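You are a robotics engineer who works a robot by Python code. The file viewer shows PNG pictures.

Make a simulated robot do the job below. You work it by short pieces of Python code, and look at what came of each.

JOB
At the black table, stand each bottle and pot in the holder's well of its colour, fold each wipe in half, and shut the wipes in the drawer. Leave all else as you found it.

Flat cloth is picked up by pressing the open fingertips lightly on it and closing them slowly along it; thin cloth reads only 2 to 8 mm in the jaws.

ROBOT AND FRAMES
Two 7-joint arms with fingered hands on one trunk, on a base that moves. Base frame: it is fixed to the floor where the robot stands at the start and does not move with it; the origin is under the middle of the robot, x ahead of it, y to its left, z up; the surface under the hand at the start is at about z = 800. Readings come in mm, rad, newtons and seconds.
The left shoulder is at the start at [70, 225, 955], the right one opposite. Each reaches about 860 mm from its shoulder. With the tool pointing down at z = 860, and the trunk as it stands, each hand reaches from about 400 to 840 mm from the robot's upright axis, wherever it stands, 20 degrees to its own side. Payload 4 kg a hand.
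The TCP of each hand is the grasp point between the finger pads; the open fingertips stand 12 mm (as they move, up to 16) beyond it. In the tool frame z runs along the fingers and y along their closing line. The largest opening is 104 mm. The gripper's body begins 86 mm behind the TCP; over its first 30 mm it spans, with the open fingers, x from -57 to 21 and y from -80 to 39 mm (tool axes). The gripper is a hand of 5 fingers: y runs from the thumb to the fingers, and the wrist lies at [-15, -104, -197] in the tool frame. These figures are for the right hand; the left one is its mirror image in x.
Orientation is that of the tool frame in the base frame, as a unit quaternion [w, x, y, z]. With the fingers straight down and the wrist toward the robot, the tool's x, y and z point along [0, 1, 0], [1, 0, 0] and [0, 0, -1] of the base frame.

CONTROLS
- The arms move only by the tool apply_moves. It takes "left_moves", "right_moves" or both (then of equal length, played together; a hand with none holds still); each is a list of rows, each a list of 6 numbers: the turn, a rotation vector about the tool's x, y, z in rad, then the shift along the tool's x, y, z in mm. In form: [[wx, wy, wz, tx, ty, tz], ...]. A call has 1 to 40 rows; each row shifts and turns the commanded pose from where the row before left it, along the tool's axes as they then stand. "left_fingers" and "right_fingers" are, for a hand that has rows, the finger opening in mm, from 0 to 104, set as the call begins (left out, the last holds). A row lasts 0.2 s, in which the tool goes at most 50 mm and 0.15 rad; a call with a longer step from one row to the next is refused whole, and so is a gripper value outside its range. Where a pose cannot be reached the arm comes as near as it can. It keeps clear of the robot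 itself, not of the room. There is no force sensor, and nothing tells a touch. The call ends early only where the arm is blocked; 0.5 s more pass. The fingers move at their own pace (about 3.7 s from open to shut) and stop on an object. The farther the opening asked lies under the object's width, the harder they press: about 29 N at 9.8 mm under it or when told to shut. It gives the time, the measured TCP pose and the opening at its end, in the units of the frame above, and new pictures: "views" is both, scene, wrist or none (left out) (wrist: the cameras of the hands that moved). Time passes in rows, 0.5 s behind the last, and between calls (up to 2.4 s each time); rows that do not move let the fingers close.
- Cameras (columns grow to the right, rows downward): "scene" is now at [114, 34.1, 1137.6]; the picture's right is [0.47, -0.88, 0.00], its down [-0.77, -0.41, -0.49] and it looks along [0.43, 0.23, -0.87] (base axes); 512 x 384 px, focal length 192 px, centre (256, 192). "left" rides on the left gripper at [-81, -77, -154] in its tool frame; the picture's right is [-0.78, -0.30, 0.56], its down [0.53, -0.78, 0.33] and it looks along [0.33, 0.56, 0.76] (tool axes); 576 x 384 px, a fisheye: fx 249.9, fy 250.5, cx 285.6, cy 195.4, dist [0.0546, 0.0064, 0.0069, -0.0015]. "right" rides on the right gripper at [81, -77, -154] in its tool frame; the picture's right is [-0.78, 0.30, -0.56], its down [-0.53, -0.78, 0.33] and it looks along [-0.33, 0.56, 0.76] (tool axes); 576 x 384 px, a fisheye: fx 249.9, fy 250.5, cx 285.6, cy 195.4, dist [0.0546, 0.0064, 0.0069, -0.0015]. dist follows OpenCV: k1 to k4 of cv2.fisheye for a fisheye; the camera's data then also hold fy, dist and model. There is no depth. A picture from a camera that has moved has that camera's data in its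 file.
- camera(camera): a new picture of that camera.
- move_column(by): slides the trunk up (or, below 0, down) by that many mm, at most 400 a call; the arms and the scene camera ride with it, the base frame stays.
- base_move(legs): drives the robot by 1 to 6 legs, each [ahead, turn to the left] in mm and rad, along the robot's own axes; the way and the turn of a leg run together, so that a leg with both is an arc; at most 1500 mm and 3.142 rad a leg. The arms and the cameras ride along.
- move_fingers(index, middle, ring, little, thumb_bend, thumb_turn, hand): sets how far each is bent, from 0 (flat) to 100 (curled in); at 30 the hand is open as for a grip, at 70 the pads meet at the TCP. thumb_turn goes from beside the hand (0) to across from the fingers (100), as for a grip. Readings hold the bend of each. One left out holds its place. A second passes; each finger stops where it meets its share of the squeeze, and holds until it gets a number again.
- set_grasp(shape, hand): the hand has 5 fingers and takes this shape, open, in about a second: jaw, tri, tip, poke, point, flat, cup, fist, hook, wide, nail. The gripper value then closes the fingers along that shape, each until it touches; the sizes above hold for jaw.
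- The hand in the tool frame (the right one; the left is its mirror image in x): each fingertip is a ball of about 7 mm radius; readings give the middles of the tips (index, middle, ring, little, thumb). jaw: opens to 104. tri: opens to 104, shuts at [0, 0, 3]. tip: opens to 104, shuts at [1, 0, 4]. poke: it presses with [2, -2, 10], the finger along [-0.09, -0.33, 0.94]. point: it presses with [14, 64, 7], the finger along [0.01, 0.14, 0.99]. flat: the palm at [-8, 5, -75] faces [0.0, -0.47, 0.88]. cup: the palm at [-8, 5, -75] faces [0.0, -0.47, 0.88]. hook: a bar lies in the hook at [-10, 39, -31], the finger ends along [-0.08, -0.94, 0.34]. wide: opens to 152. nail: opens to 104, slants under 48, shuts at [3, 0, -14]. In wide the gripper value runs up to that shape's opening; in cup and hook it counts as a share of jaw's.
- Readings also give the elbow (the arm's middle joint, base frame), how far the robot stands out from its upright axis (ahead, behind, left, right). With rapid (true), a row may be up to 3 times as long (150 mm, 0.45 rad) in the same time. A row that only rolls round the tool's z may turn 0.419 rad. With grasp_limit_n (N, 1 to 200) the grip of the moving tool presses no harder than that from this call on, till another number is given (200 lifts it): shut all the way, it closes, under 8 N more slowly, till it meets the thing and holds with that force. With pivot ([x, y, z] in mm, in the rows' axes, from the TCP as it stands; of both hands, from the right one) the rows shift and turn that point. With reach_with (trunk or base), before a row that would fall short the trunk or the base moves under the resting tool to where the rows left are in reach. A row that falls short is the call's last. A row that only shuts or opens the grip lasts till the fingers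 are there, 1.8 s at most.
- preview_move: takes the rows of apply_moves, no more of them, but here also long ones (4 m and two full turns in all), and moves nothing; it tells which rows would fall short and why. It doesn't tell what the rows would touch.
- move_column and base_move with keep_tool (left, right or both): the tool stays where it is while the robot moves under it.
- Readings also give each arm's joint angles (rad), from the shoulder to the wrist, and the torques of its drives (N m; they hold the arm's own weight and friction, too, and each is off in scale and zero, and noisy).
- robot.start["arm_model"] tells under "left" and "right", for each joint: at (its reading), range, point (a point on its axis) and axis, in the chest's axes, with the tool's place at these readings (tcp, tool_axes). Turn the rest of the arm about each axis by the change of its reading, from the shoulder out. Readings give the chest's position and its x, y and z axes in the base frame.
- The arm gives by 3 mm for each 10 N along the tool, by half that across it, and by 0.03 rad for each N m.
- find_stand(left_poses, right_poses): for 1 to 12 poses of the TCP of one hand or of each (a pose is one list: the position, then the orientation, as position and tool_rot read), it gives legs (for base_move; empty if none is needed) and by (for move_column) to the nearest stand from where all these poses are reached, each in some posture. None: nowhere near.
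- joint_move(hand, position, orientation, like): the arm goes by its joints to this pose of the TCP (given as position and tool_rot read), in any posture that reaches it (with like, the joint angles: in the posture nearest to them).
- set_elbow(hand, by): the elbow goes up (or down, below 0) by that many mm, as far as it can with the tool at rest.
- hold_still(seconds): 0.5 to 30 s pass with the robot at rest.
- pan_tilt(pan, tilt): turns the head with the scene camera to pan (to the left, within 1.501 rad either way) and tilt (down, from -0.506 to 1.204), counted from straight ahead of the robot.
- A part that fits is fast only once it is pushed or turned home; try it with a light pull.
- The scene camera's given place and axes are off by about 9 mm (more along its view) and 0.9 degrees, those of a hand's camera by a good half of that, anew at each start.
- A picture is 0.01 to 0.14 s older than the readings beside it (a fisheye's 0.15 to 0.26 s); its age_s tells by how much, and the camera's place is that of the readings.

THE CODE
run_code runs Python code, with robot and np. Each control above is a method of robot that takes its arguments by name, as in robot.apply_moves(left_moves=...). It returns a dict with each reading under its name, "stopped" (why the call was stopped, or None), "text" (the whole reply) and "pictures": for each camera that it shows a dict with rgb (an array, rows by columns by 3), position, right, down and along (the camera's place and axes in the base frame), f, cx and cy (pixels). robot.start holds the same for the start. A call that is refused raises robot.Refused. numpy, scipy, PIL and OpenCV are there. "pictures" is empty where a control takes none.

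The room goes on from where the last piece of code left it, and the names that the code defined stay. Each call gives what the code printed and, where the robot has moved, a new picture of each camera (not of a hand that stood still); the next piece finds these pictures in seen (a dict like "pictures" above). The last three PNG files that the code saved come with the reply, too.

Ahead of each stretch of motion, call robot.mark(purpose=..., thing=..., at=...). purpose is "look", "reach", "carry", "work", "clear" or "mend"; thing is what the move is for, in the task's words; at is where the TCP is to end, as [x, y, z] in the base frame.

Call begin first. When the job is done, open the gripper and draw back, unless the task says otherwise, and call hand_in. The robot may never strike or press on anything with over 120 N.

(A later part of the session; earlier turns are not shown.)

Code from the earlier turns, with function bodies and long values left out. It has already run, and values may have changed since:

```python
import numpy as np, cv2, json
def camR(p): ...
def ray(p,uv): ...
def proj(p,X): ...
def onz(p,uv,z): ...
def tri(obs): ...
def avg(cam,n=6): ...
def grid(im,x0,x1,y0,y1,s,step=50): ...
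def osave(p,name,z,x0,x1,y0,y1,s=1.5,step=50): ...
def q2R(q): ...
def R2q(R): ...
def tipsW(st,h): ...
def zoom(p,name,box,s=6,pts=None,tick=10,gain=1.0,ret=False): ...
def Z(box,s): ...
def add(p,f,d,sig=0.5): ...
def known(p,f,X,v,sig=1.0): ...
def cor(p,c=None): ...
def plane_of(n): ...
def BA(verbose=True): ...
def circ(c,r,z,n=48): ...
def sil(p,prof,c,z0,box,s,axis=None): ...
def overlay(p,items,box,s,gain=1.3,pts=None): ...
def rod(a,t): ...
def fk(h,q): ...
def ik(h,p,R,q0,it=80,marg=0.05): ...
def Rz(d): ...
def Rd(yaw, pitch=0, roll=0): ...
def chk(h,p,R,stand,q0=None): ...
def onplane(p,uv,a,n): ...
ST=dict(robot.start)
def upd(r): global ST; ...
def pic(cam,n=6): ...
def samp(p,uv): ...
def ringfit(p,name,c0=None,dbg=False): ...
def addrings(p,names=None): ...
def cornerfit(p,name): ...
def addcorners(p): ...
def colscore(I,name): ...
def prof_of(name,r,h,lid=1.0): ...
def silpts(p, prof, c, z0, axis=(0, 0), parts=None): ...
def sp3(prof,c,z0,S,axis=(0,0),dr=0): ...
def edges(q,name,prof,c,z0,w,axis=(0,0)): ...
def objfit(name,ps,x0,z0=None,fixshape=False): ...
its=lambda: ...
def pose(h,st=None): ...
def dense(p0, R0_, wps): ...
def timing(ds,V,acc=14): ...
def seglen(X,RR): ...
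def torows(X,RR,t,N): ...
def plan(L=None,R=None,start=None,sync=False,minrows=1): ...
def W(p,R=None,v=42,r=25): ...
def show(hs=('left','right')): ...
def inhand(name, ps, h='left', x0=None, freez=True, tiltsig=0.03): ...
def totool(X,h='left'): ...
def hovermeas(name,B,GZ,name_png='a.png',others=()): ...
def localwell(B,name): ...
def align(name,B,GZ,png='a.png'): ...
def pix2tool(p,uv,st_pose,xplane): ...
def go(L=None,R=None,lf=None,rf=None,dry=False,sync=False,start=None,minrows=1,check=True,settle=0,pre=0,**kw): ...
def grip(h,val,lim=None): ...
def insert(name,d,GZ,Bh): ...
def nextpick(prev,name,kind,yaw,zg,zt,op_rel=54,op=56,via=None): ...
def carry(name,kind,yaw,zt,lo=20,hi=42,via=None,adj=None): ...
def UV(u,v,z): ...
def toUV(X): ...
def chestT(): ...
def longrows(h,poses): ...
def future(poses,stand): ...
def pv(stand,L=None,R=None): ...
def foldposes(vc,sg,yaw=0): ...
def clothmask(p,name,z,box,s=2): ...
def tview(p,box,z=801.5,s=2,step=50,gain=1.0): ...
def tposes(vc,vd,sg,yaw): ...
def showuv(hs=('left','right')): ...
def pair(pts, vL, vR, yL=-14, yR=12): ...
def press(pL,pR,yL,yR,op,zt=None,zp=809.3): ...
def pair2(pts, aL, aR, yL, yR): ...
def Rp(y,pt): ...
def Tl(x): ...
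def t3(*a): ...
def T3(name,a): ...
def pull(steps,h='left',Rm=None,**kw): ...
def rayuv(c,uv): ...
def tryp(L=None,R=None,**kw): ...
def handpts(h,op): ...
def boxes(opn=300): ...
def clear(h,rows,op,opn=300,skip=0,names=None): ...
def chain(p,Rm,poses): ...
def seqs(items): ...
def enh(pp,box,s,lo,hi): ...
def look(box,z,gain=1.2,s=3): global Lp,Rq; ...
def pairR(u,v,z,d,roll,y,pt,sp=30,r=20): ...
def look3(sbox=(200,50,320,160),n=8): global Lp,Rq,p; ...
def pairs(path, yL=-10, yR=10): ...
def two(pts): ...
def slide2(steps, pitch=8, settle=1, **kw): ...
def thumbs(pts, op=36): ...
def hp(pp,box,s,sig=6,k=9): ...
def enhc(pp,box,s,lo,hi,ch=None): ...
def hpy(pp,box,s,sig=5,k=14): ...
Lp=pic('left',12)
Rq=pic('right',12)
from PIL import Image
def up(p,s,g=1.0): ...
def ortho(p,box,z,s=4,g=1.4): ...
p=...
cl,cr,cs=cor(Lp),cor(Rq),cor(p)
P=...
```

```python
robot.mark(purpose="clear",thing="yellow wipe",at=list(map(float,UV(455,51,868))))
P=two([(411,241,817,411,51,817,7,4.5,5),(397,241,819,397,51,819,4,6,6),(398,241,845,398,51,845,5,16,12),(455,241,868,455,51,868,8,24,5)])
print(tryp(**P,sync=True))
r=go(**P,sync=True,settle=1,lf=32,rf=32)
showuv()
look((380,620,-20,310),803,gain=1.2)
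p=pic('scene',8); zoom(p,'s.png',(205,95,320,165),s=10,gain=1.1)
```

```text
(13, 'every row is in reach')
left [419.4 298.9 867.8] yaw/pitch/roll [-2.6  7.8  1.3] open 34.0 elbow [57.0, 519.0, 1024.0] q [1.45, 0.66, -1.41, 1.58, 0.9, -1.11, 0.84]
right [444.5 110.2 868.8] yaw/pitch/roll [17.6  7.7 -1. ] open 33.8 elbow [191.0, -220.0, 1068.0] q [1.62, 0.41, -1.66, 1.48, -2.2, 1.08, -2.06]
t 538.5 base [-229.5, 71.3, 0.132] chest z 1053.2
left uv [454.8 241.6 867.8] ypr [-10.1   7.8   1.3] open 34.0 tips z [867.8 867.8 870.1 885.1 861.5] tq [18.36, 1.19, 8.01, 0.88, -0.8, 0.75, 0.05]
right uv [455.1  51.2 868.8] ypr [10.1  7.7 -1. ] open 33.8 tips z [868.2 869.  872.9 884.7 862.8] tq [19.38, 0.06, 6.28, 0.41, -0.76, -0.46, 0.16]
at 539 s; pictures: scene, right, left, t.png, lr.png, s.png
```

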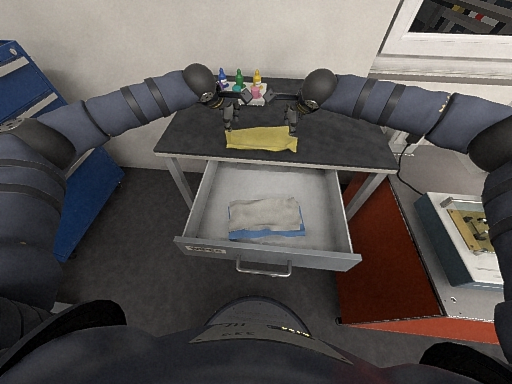

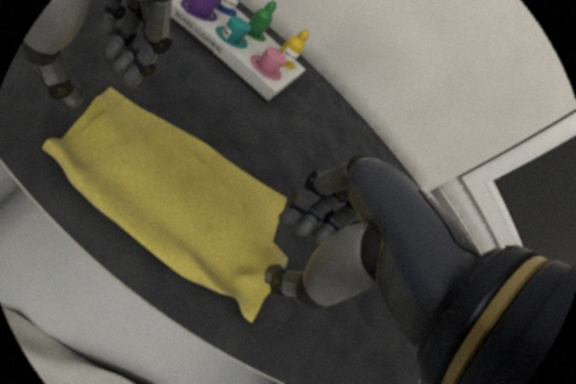

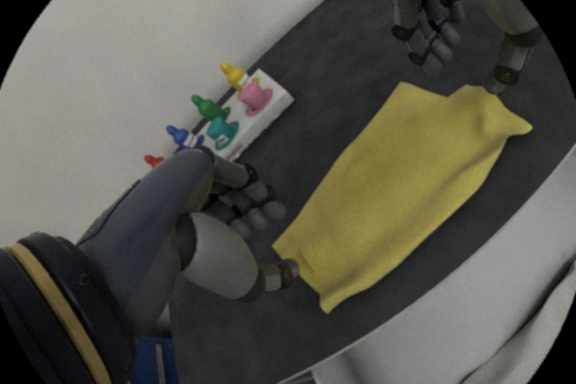

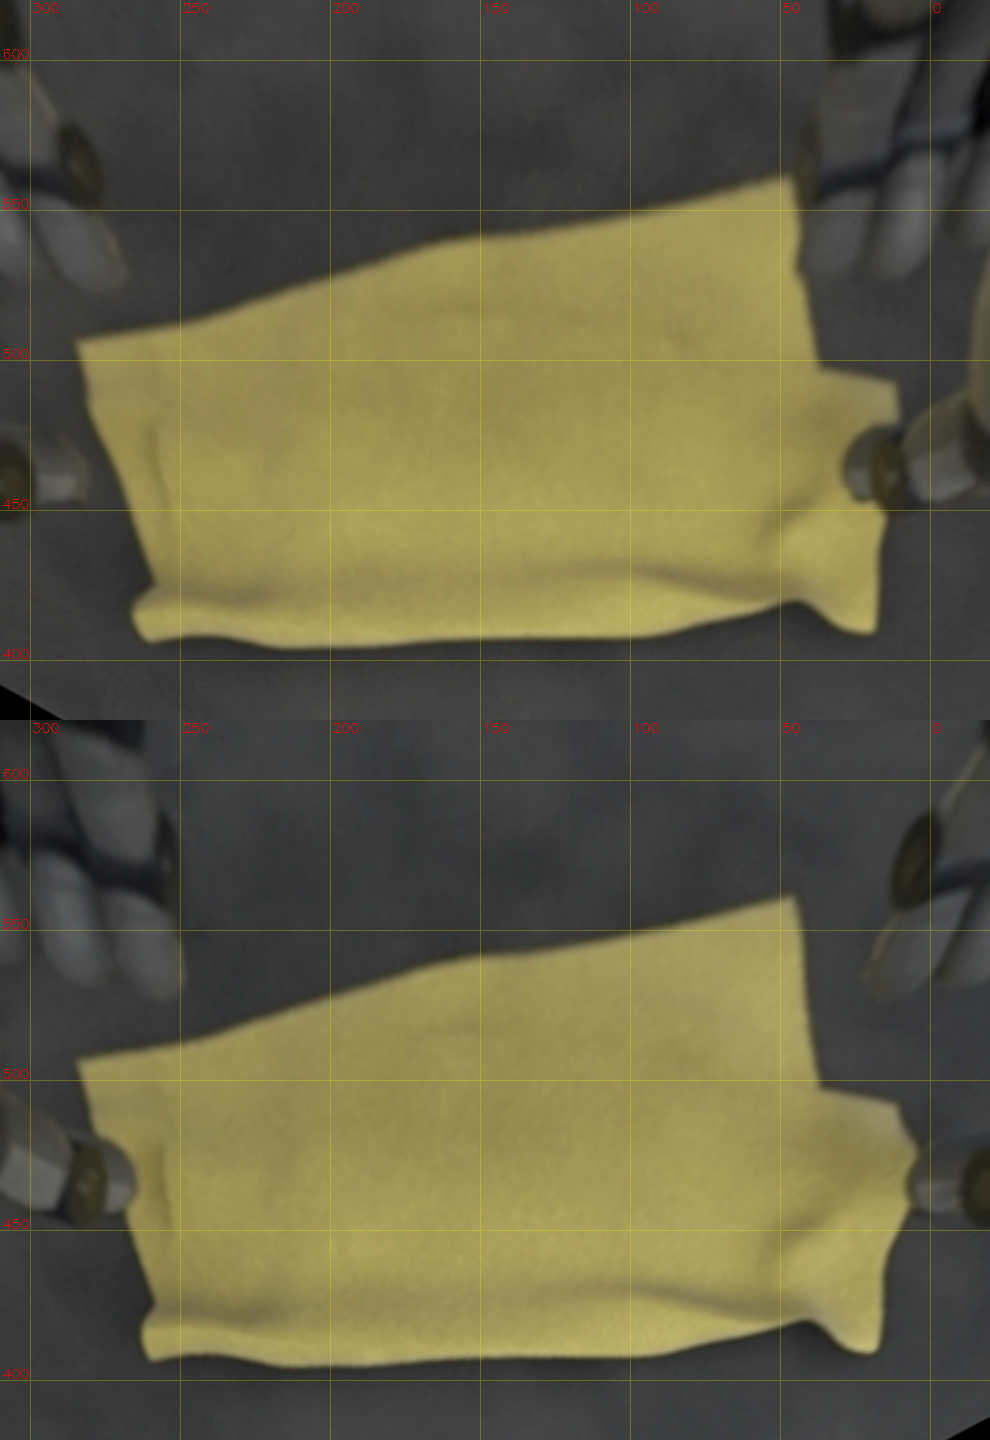

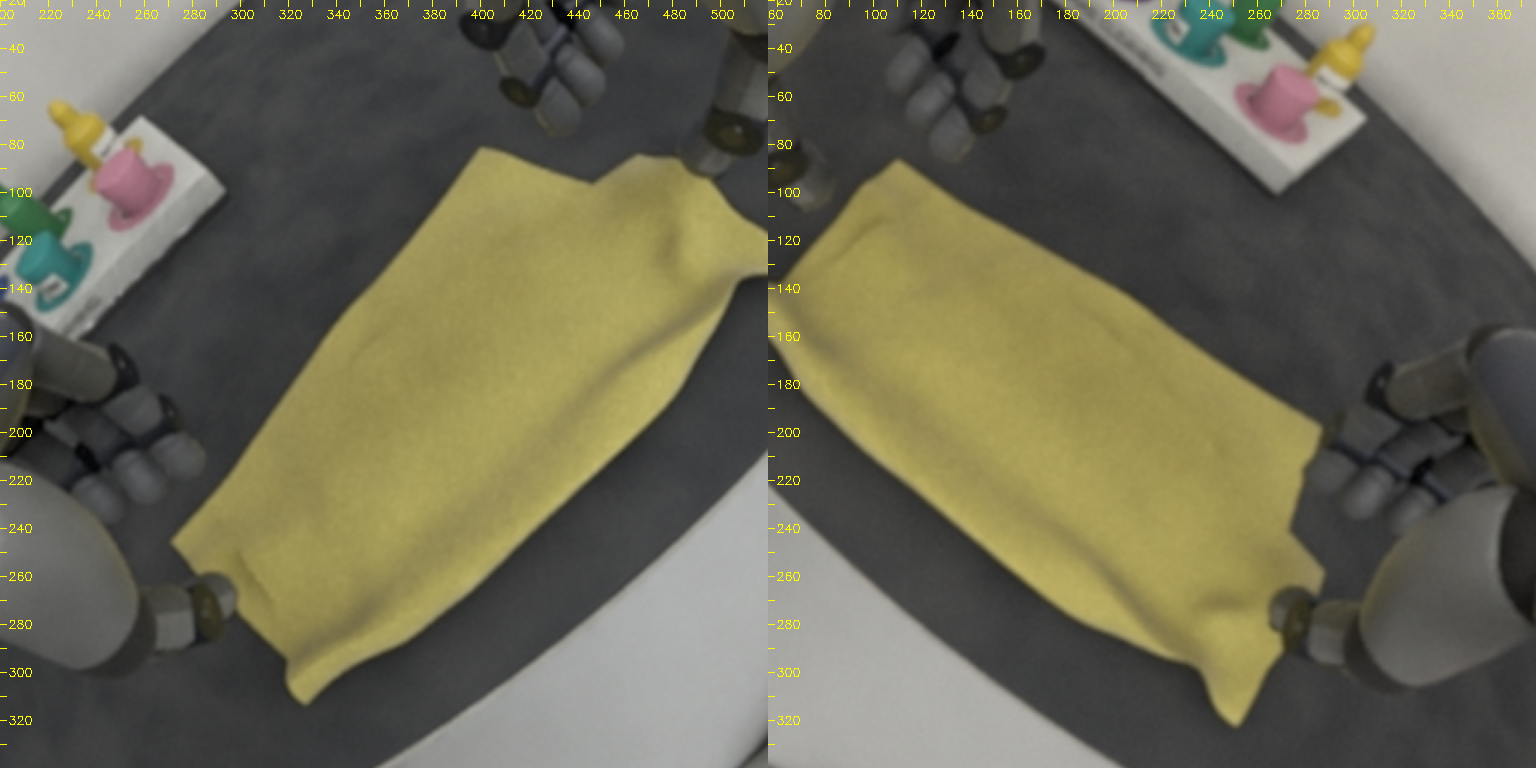

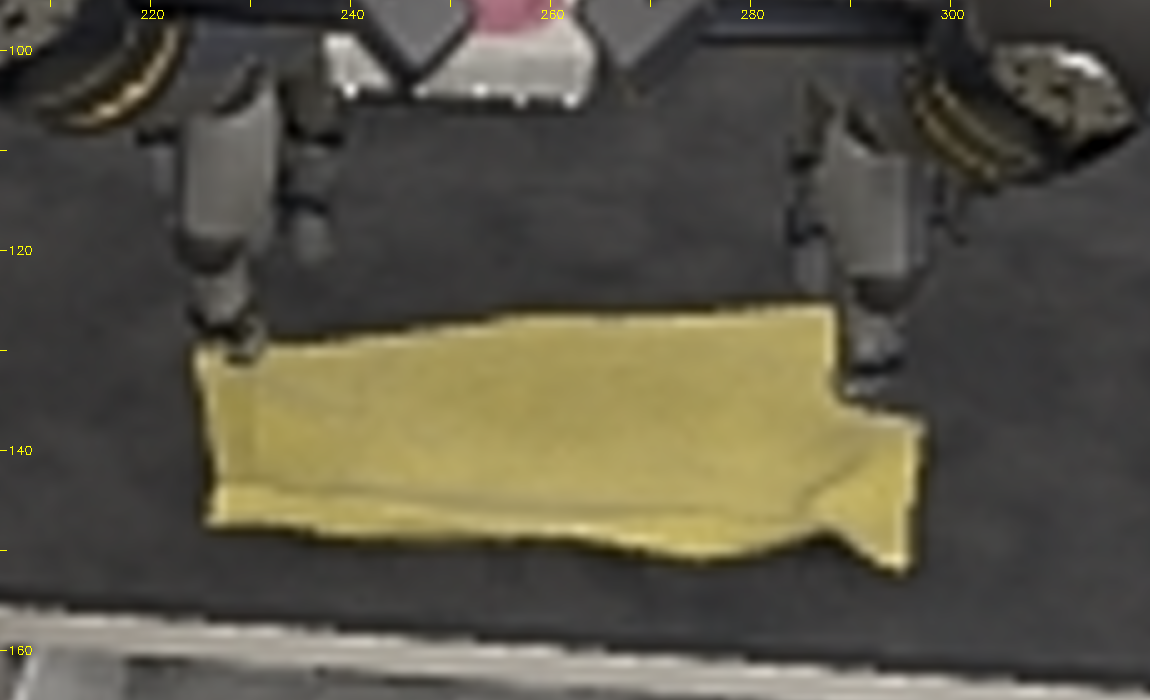

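```python
Lp=pic('left',24); Rq=pic('right',24)
def enh_t(pp,box,z,s,sig=10,k=9):
    import cv2
    a=tview(pp,box,z=z,s=s,gain=1.0).astype(np.float32)
    return a
import cv2
def flat(pp,box,s=6,sig=8,k=7):
    a=np.array(pp['rgb'],np.float32); g=a[...,:2].mean(2)
    m=((a[...,0]-a[...,2])>25).astype(np.float32)
    m=cv2.erode(m,np.ones((3,3)))
    b=cv2.GaussianBlur(g*m,(0,0),sig)/(cv2.GaussianBlur(m,(0,0),sig)+1e-3)
    d=128+k*(cv2.GaussianBlur(g,(0,0),0.8)-b)
    q=dict(pp); q['rgb']=np.clip(np.dstack([d]*3),0,255)*(0.35+0.65*m[...,None])
    return q
box=(395,575,0,300)
a=tview(flat(Rq,box),box,z=803,s=4,gain=1); b=tview(flat(Lp,box),box,z=803,s=4,gain=1)
Image.fromarray(np.vstack([a,b]).astype(np.uint8)).save('t2.png')
```

```text
(p, box, z=801.5, s=2, step=50, gain=1.0)
at 539 s; pictures: t2.png
```

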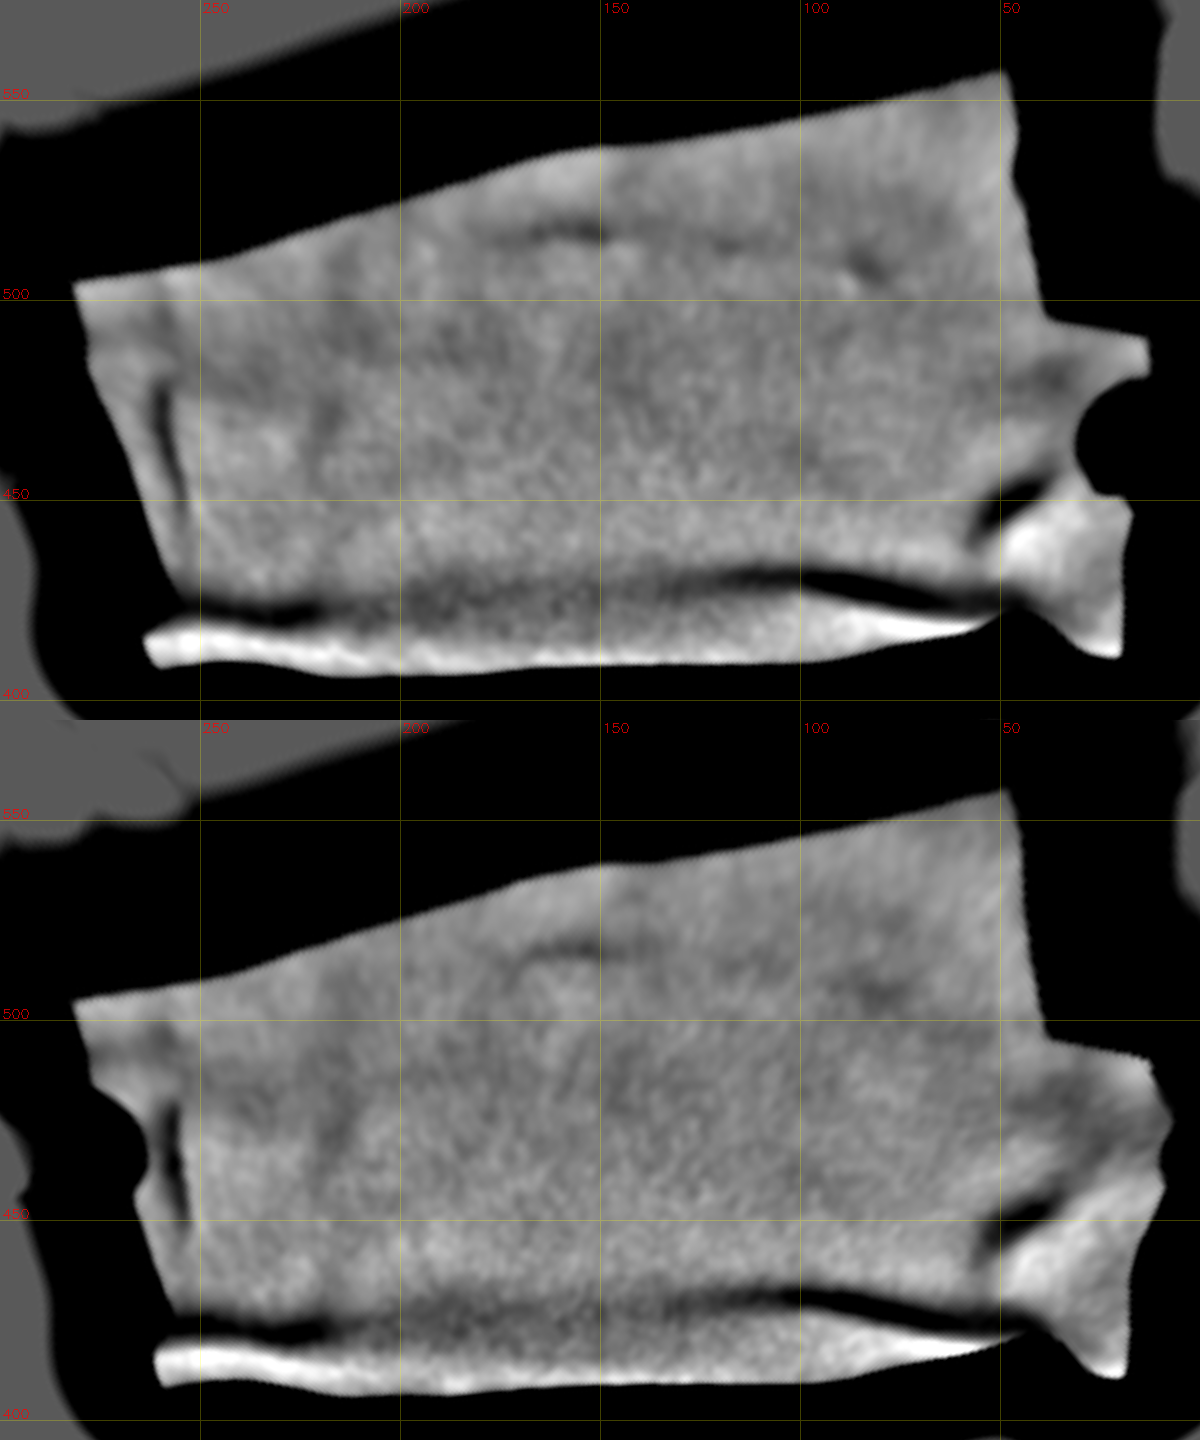

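```python
tL=np.array([495.,242]); tR=np.array([483.,47])
P=thumbs([(tL[0]-4,tL[1],838,tR[0]-4,tR[1],838,8,26,12),(tL[0],tL[1],820,tR[0],tR[1],820,8,12,5),(tL[0],tL[1],807,tR[0],tR[1],807,8,6,0)],op=32)
# the arc
piv=np.array([425.,254]); 
def arc(t,ang):
    a=np.radians(ang); c,s=np.cos(a),np.sin(a); d=t-piv
    return piv+np.array([c*d[0]-s*d[1], s*d[0]+c*d[1]])
for a in (0,17.2): print(a,arc(tL,a),arc(tR,a),arc(np.array([492,11.]),a),arc(np.array([510,258.]),a))
Q=thumbs([(tL[0]-4,tL[1],838,tR[0]-4,tR[1],838,8,26,12),(tL[0],tL[1],807,tR[0],tR[1],807,8,6,0),(*arc(tL,17.2),807,*arc(tR,17.2),807,8,8,0)],op=32)
print(tryp(**Q,sync=True))
```

```text
0 [495. 242.] [483.  47.] [492.  11.] [510. 258.]
17.2 [495.4 263.2] [541.6  73.4] [560.9  41.7] [505. 283.]
(17, 'every row is in reach')
at 539 s; pictures: scene
```

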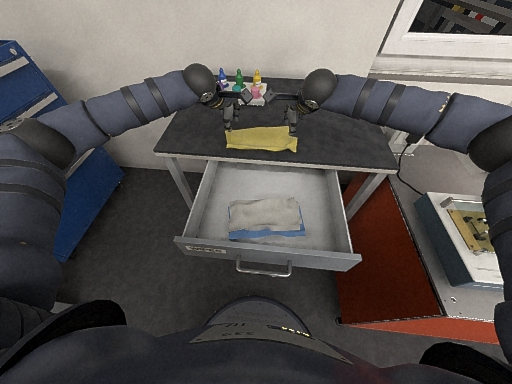

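```python
robot.mark(purpose="work",thing="yellow wipe",at=list(map(float,P['R'][-1]['p'])))
r=go(**P,sync=True,settle=1)
showuv()
for h in ['left','right']: print(h,np.round(toUV(tipsW(ST,h)[4]),1))
look((390,590,-20,310),803,gain=1.2)
```

```text
left [481.6 302.9 816.9] yaw/pitch/roll [-2.6  8.2  1.4] open 32.6 elbow [85.0, 477.0, 1002.0] q [1.39, 0.5, -1.43, 1.24, 0.9, -0.93, 0.72]
right [493.3 117.  817.4] yaw/pitch/roll [17.1  8.1 -1.5] open 31.5 elbow [197.0, -184.0, 1038.0] q [1.53, 0.3, -1.68, 1.2, -2.22, 0.92, -2.15]
t 540.8 base [-229.5, 71.3, 0.132] chest z 1053.7
left uv [517.  237.4 816.9] ypr [-10.1   8.2   1.4] open 32.6 tips z [817.1 817.  819.4 834.3 810.7] tq [17.41, 0.11, 5.89, 0.51, -0.35, 0.37, -0.03]
right uv [504.4  51.6 817.4] ypr [ 9.6  8.1 -1.5] open 31.5 tips z [816.9 817.8 821.9 833.8 811.7] tq [16.45, -0.63, 3.65, -0.2, -0.2, -0.15, 0.03]
left [495.2 241.8 810.7]
right [482.5  46.5 811.7]
at 541 s; pictures: scene, right, left, t.png, lr.png
```

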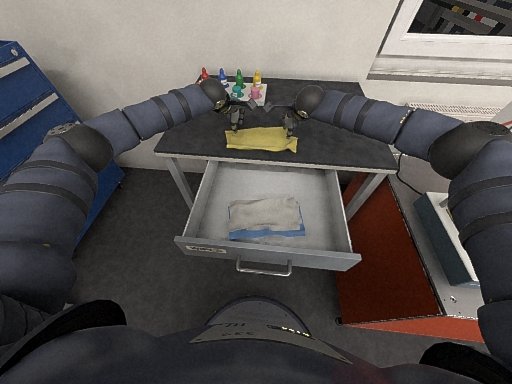

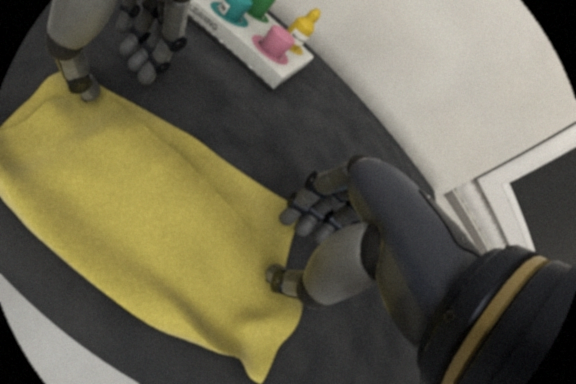

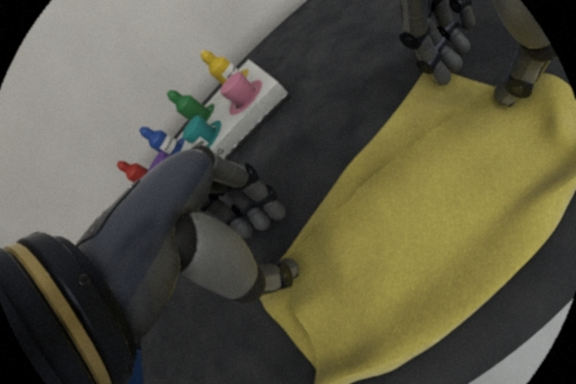

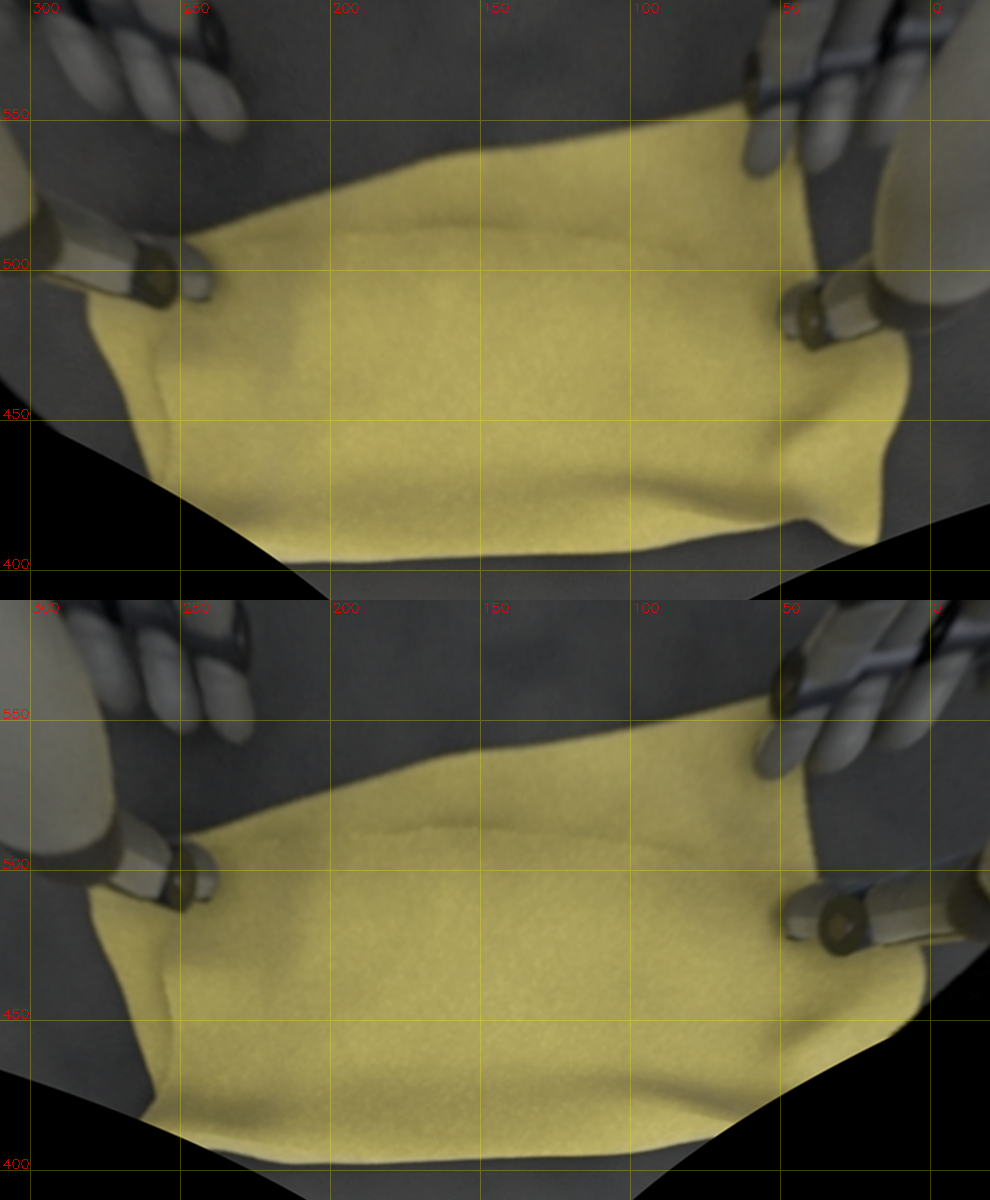

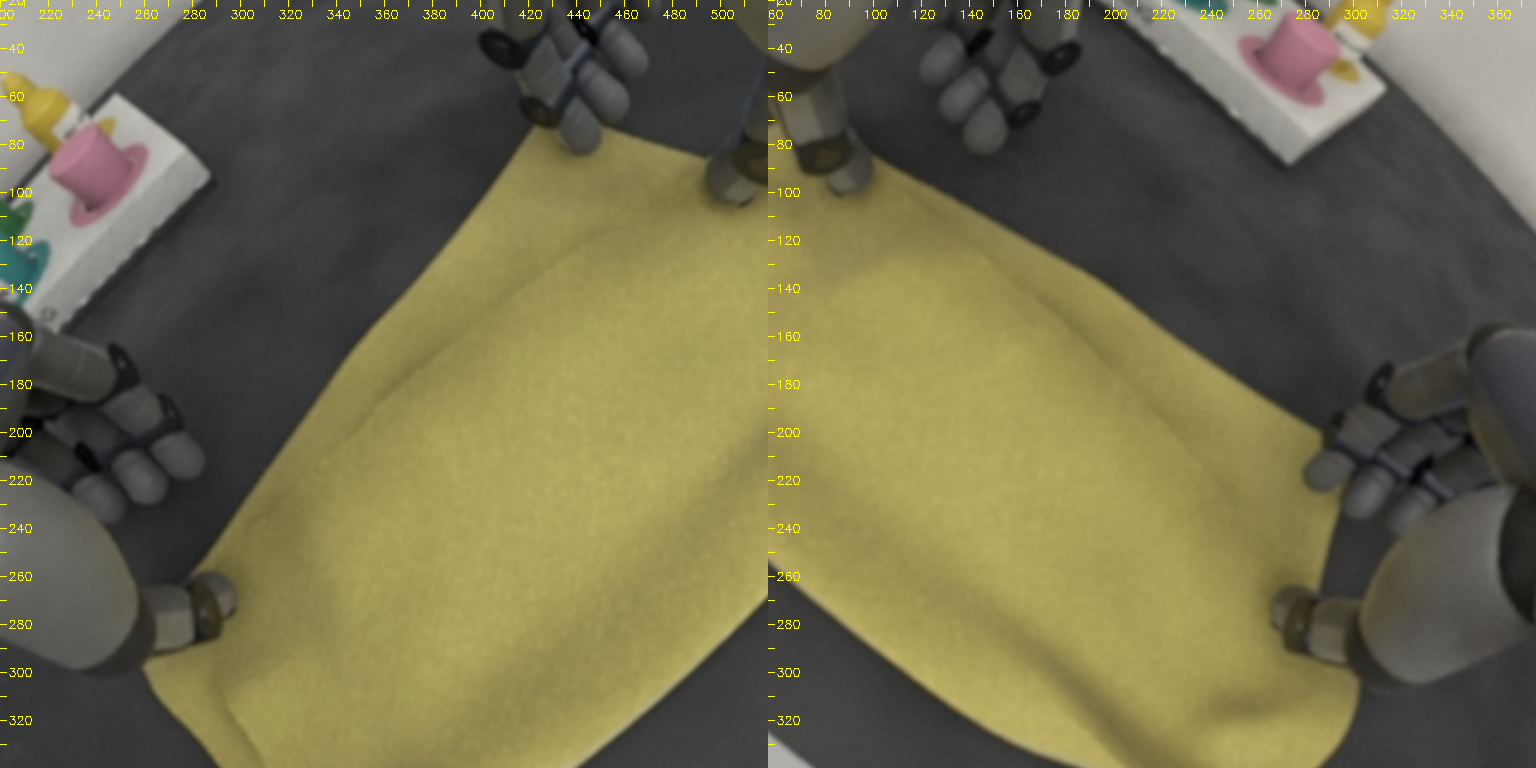

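```python
def arcsteps(a0,a1,n):
    A=np.linspace(a0,a1,n+1); out=[]
    for i in range(n):
        dl=arc(tL,A[i+1])-arc(tL,A[i]); dr=arc(tR,A[i+1])-arc(tR,A[i])
        out.append(((dl[0],dl[1],0),(dr[0],dr[1],0)))
    return out
r=slide2(arcsteps(0,11.5,7),pitch=8)
for h in ['left','right']: print(h,np.round(toUV(tipsW(ST,h)[4]),1))
look((390,590,-20,310),803,gain=1.2)
p=pic('scene',8); zoom(p,'s.png',(205,95,320,165),s=10,gain=1.1)
```

```text
None
left uv [517.9 249.4 816.9] ypr [-10.1   8.1   1.3] open 33.3 tips z [817.1 817.  819.3 834.2 810.2] tq [17.06, 1.62, 5.94, -0.06, -0.62, 0.22, -0.06]
right uv [544.7  66.  816.9] ypr [ 9.6  8.  -1.5] open 32.0 tips z [816.4 817.3 821.4 833.3 810.7] tq [18.0, -0.42, 3.46, 0.21, -0.35, -0.61, 0.24]
left [494.6 254.3 810.2]
right [522.   62.5 810.7]
at 543 s; pictures: scene, right, left, t.png, lr.png, s.png
```

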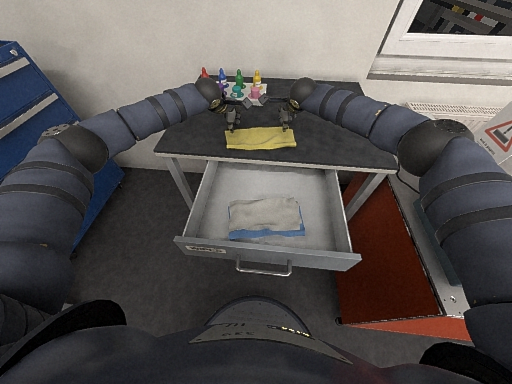

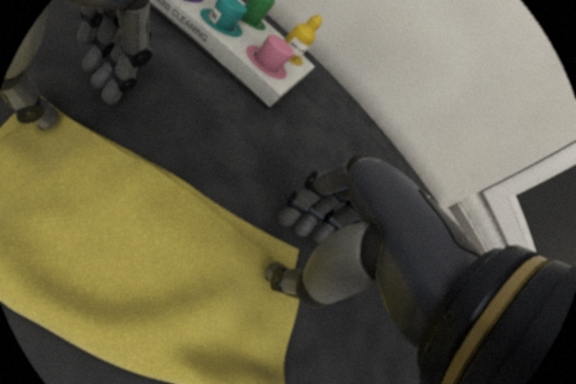

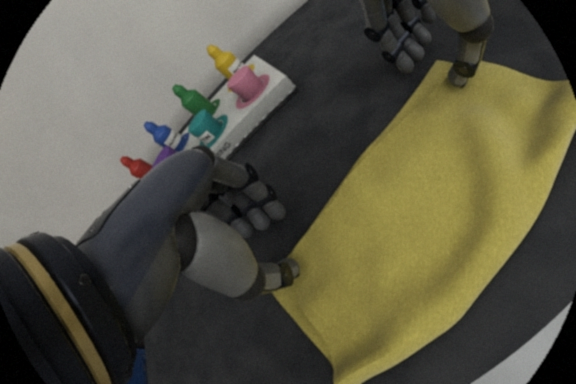

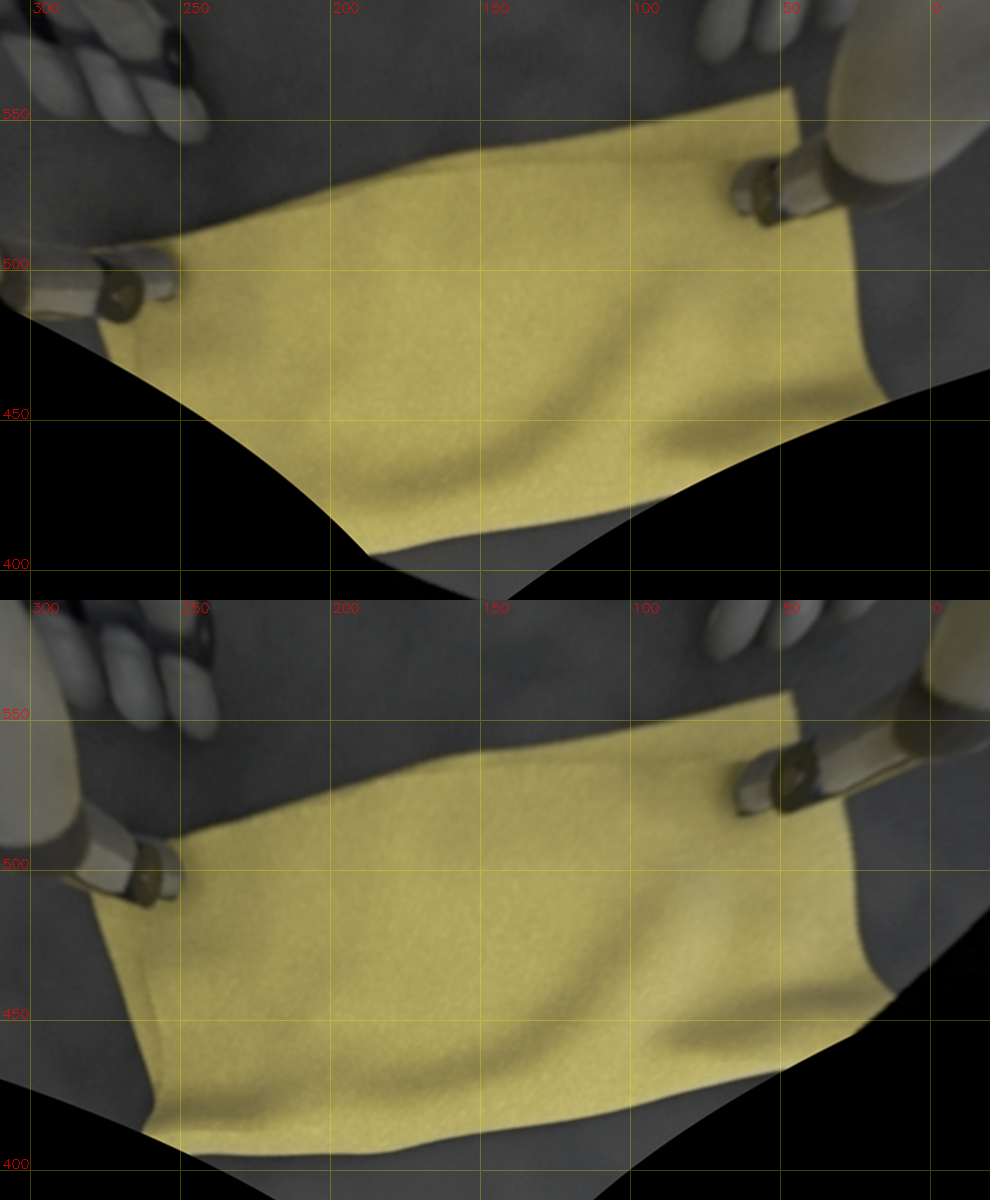

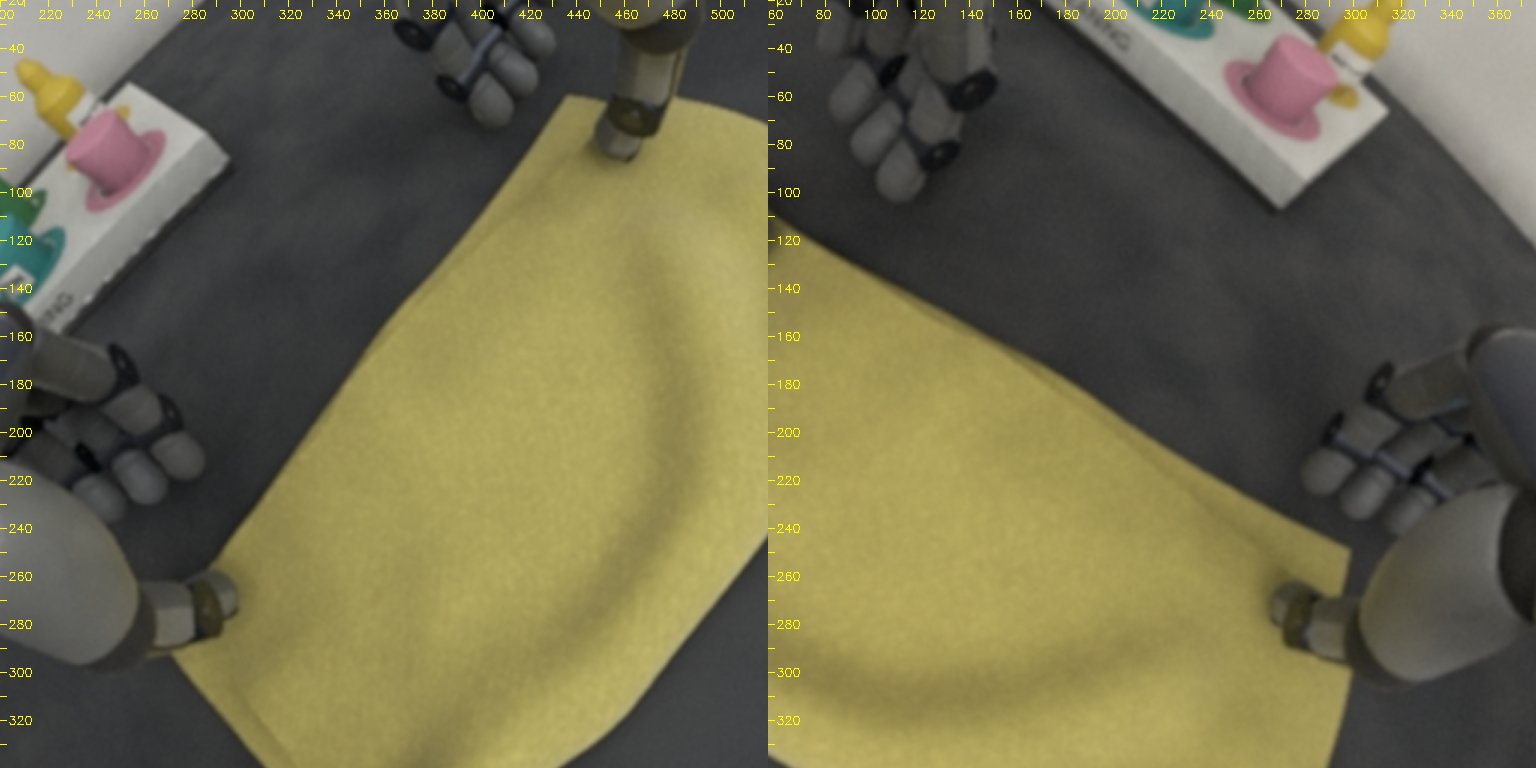

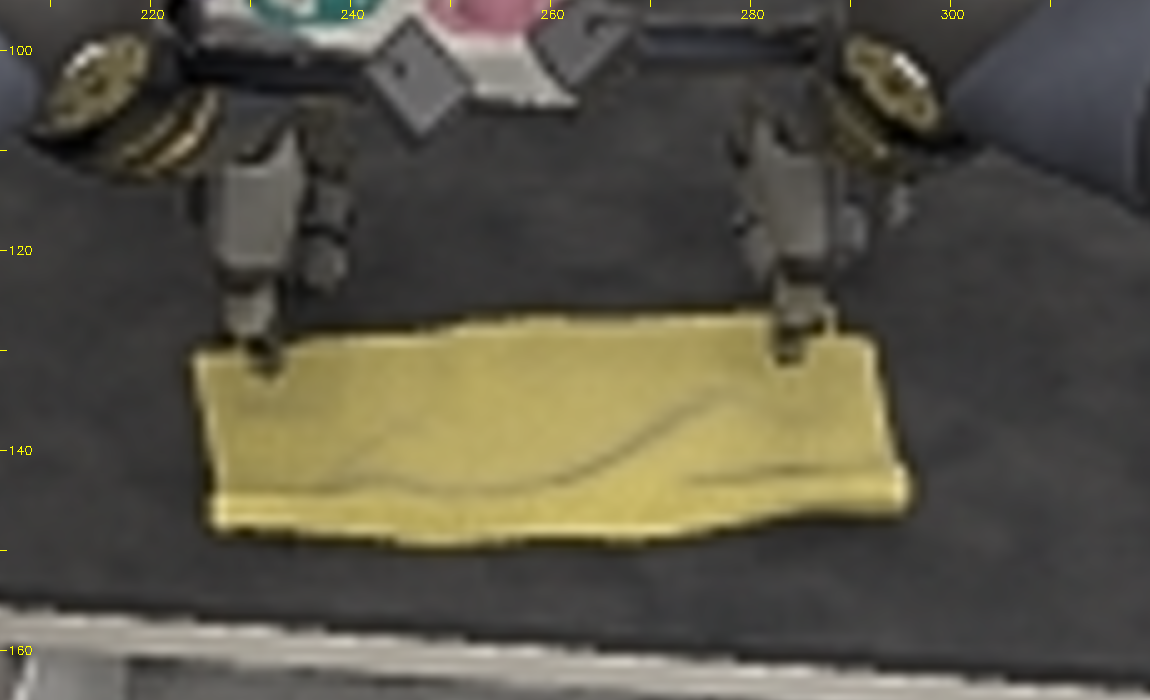

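```python
r=slide2([((-0.25,2.9,0),(5.9,3.6,0))]*4,pitch=8)
for h in ['left','right']: print(h,np.round(toUV(tipsW(ST,h)[4]),1))
look((390,590,-20,310),803,gain=1.2)
p=pic('scene',8); zoom(p,'s.png',(205,95,320,165),s=10,gain=1.1)
```

```text
None
left uv [516.9 260.8 817.1] ypr [-10.1   8.1   1.3] open 32.6 tips z [817.3 817.2 819.5 834.4 811. ] tq [17.57, 1.27, 5.79, 0.07, -0.49, -0.04, -0.08]
right uv [568.4  79.7 817.5] ypr [ 9.7  8.  -1.6] open 32.2 tips z [817.  818.  822.  834.  811.5] tq [17.66, -0.66, 2.69, 0.82, -0.21, -0.81, 0.22]
left [494.1 264.9 811. ]
right [545.4  75.7 811.5]
at 544 s; pictures: scene, right, left, t.png, lr.png, s.png
```

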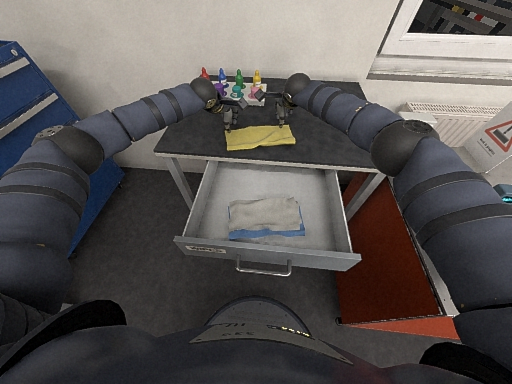

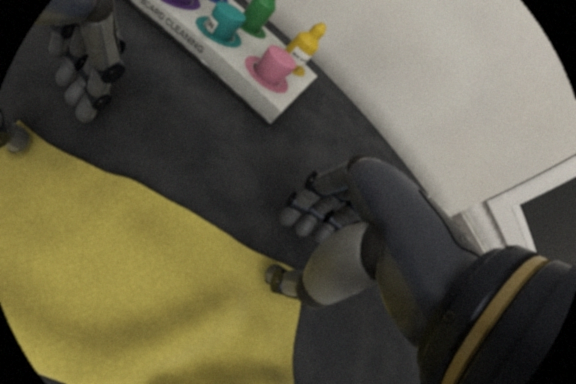

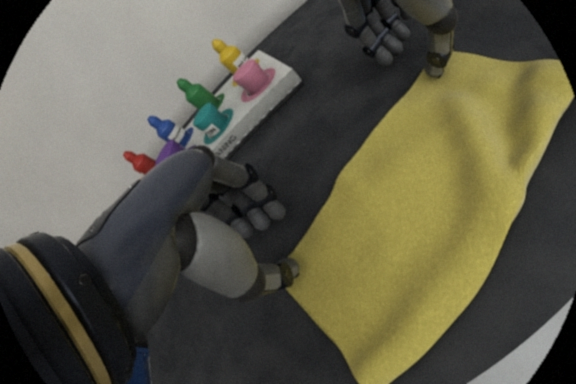

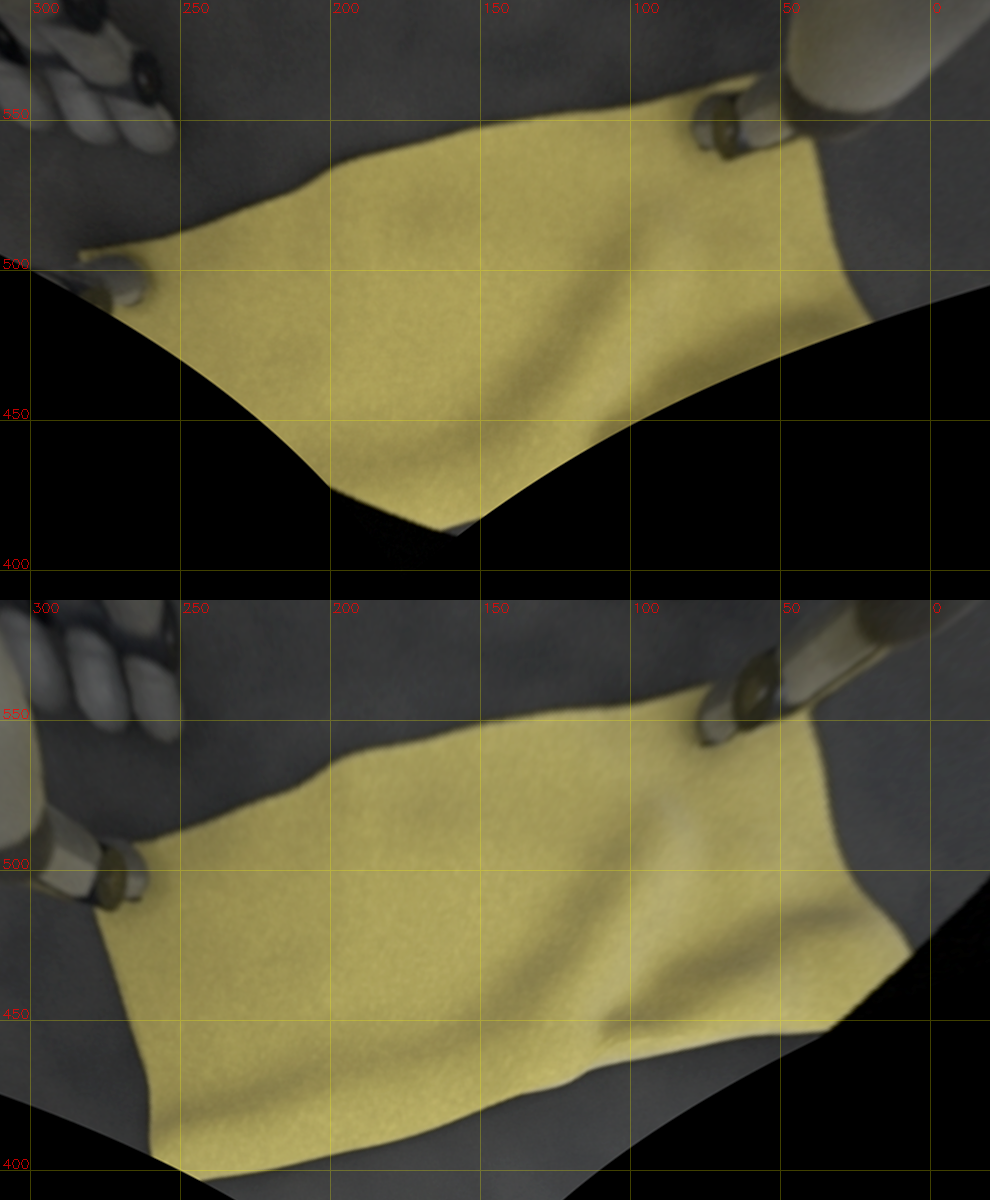

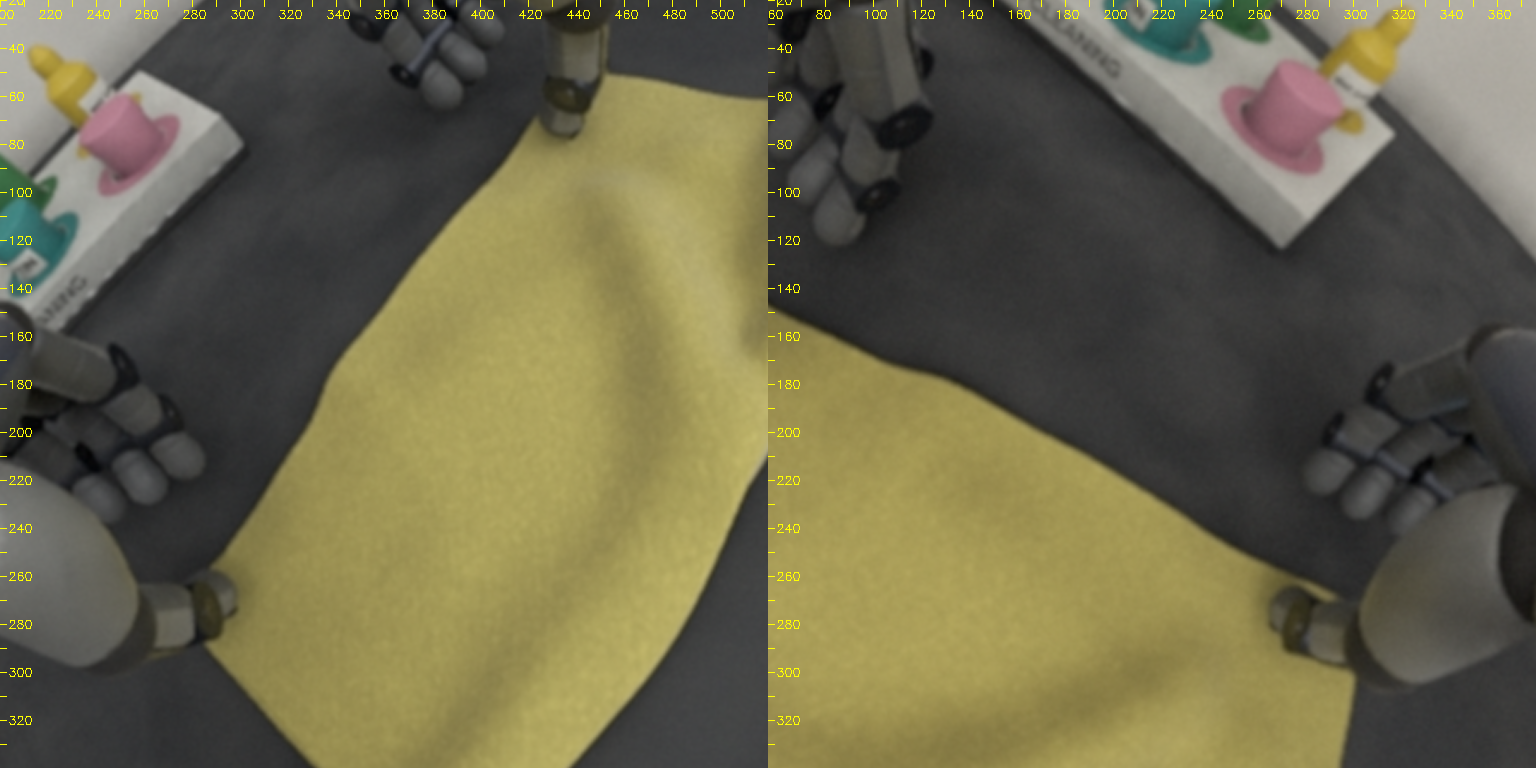

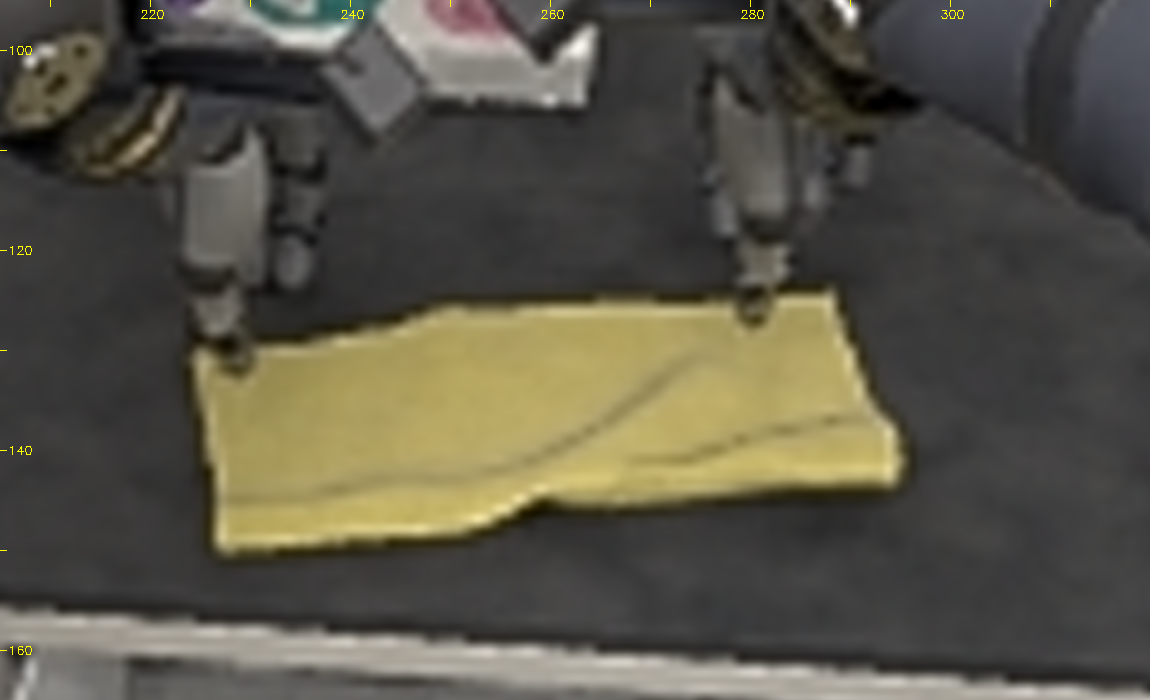

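```python
robot.mark(purpose="reach",thing="yellow wipe",at=list(map(float,UV(462,56,862))))
P=two([(515,260,845,567,79,850,8,20,12),(418,243,852,464,56,862,4,30,5)])
print(tryp(**P,sync=True))
r=go(**P,sync=True,settle=1)
showuv()
look((375,590,-20,310),803,gain=1.2)
p=pic('scene',8); zoom(p,'s.png',(205,95,320,165),s=10,gain=1.1)
```

```text
(7, 'every row is in reach')
left [383.8 298.2 848.6] yaw/pitch/roll [-2.4  4.1  0.7] open 32.8 elbow [44.0, 532.0, 1018.0] q [1.42, 0.71, -1.41, 1.69, 0.92, -1.16, 0.89]
right [454.8 116.7 857.4] yaw/pitch/roll [17.7  4.1 -0.7] open 32.2 elbow [194.0, -202.0, 1066.0] q [1.61, 0.36, -1.66, 1.36, -2.11, 1.06, -2.15]
t 546.3 base [-229.5, 71.3, 0.13] chest z 1054.3
left uv [419.4 245.6 848.6] ypr [-9.9  4.1  0.7] open 32.8 tips z [847.2 846.9 849.2 863.7 844.1] tq [17.67, 0.27, 7.99, 0.21, -0.56, 0.7, -0.01]
right uv [466.1  56.3 857.4] ypr [10.2  4.1 -0.7] open 32.2 tips z [855.4 856.  859.8 871.6 853. ] tq [20.01, -0.42, 6.38, 0.36, -0.41, -0.38, 0.09]
at 546 s; pictures: scene, right, left, t.png, lr.png, s.png
```

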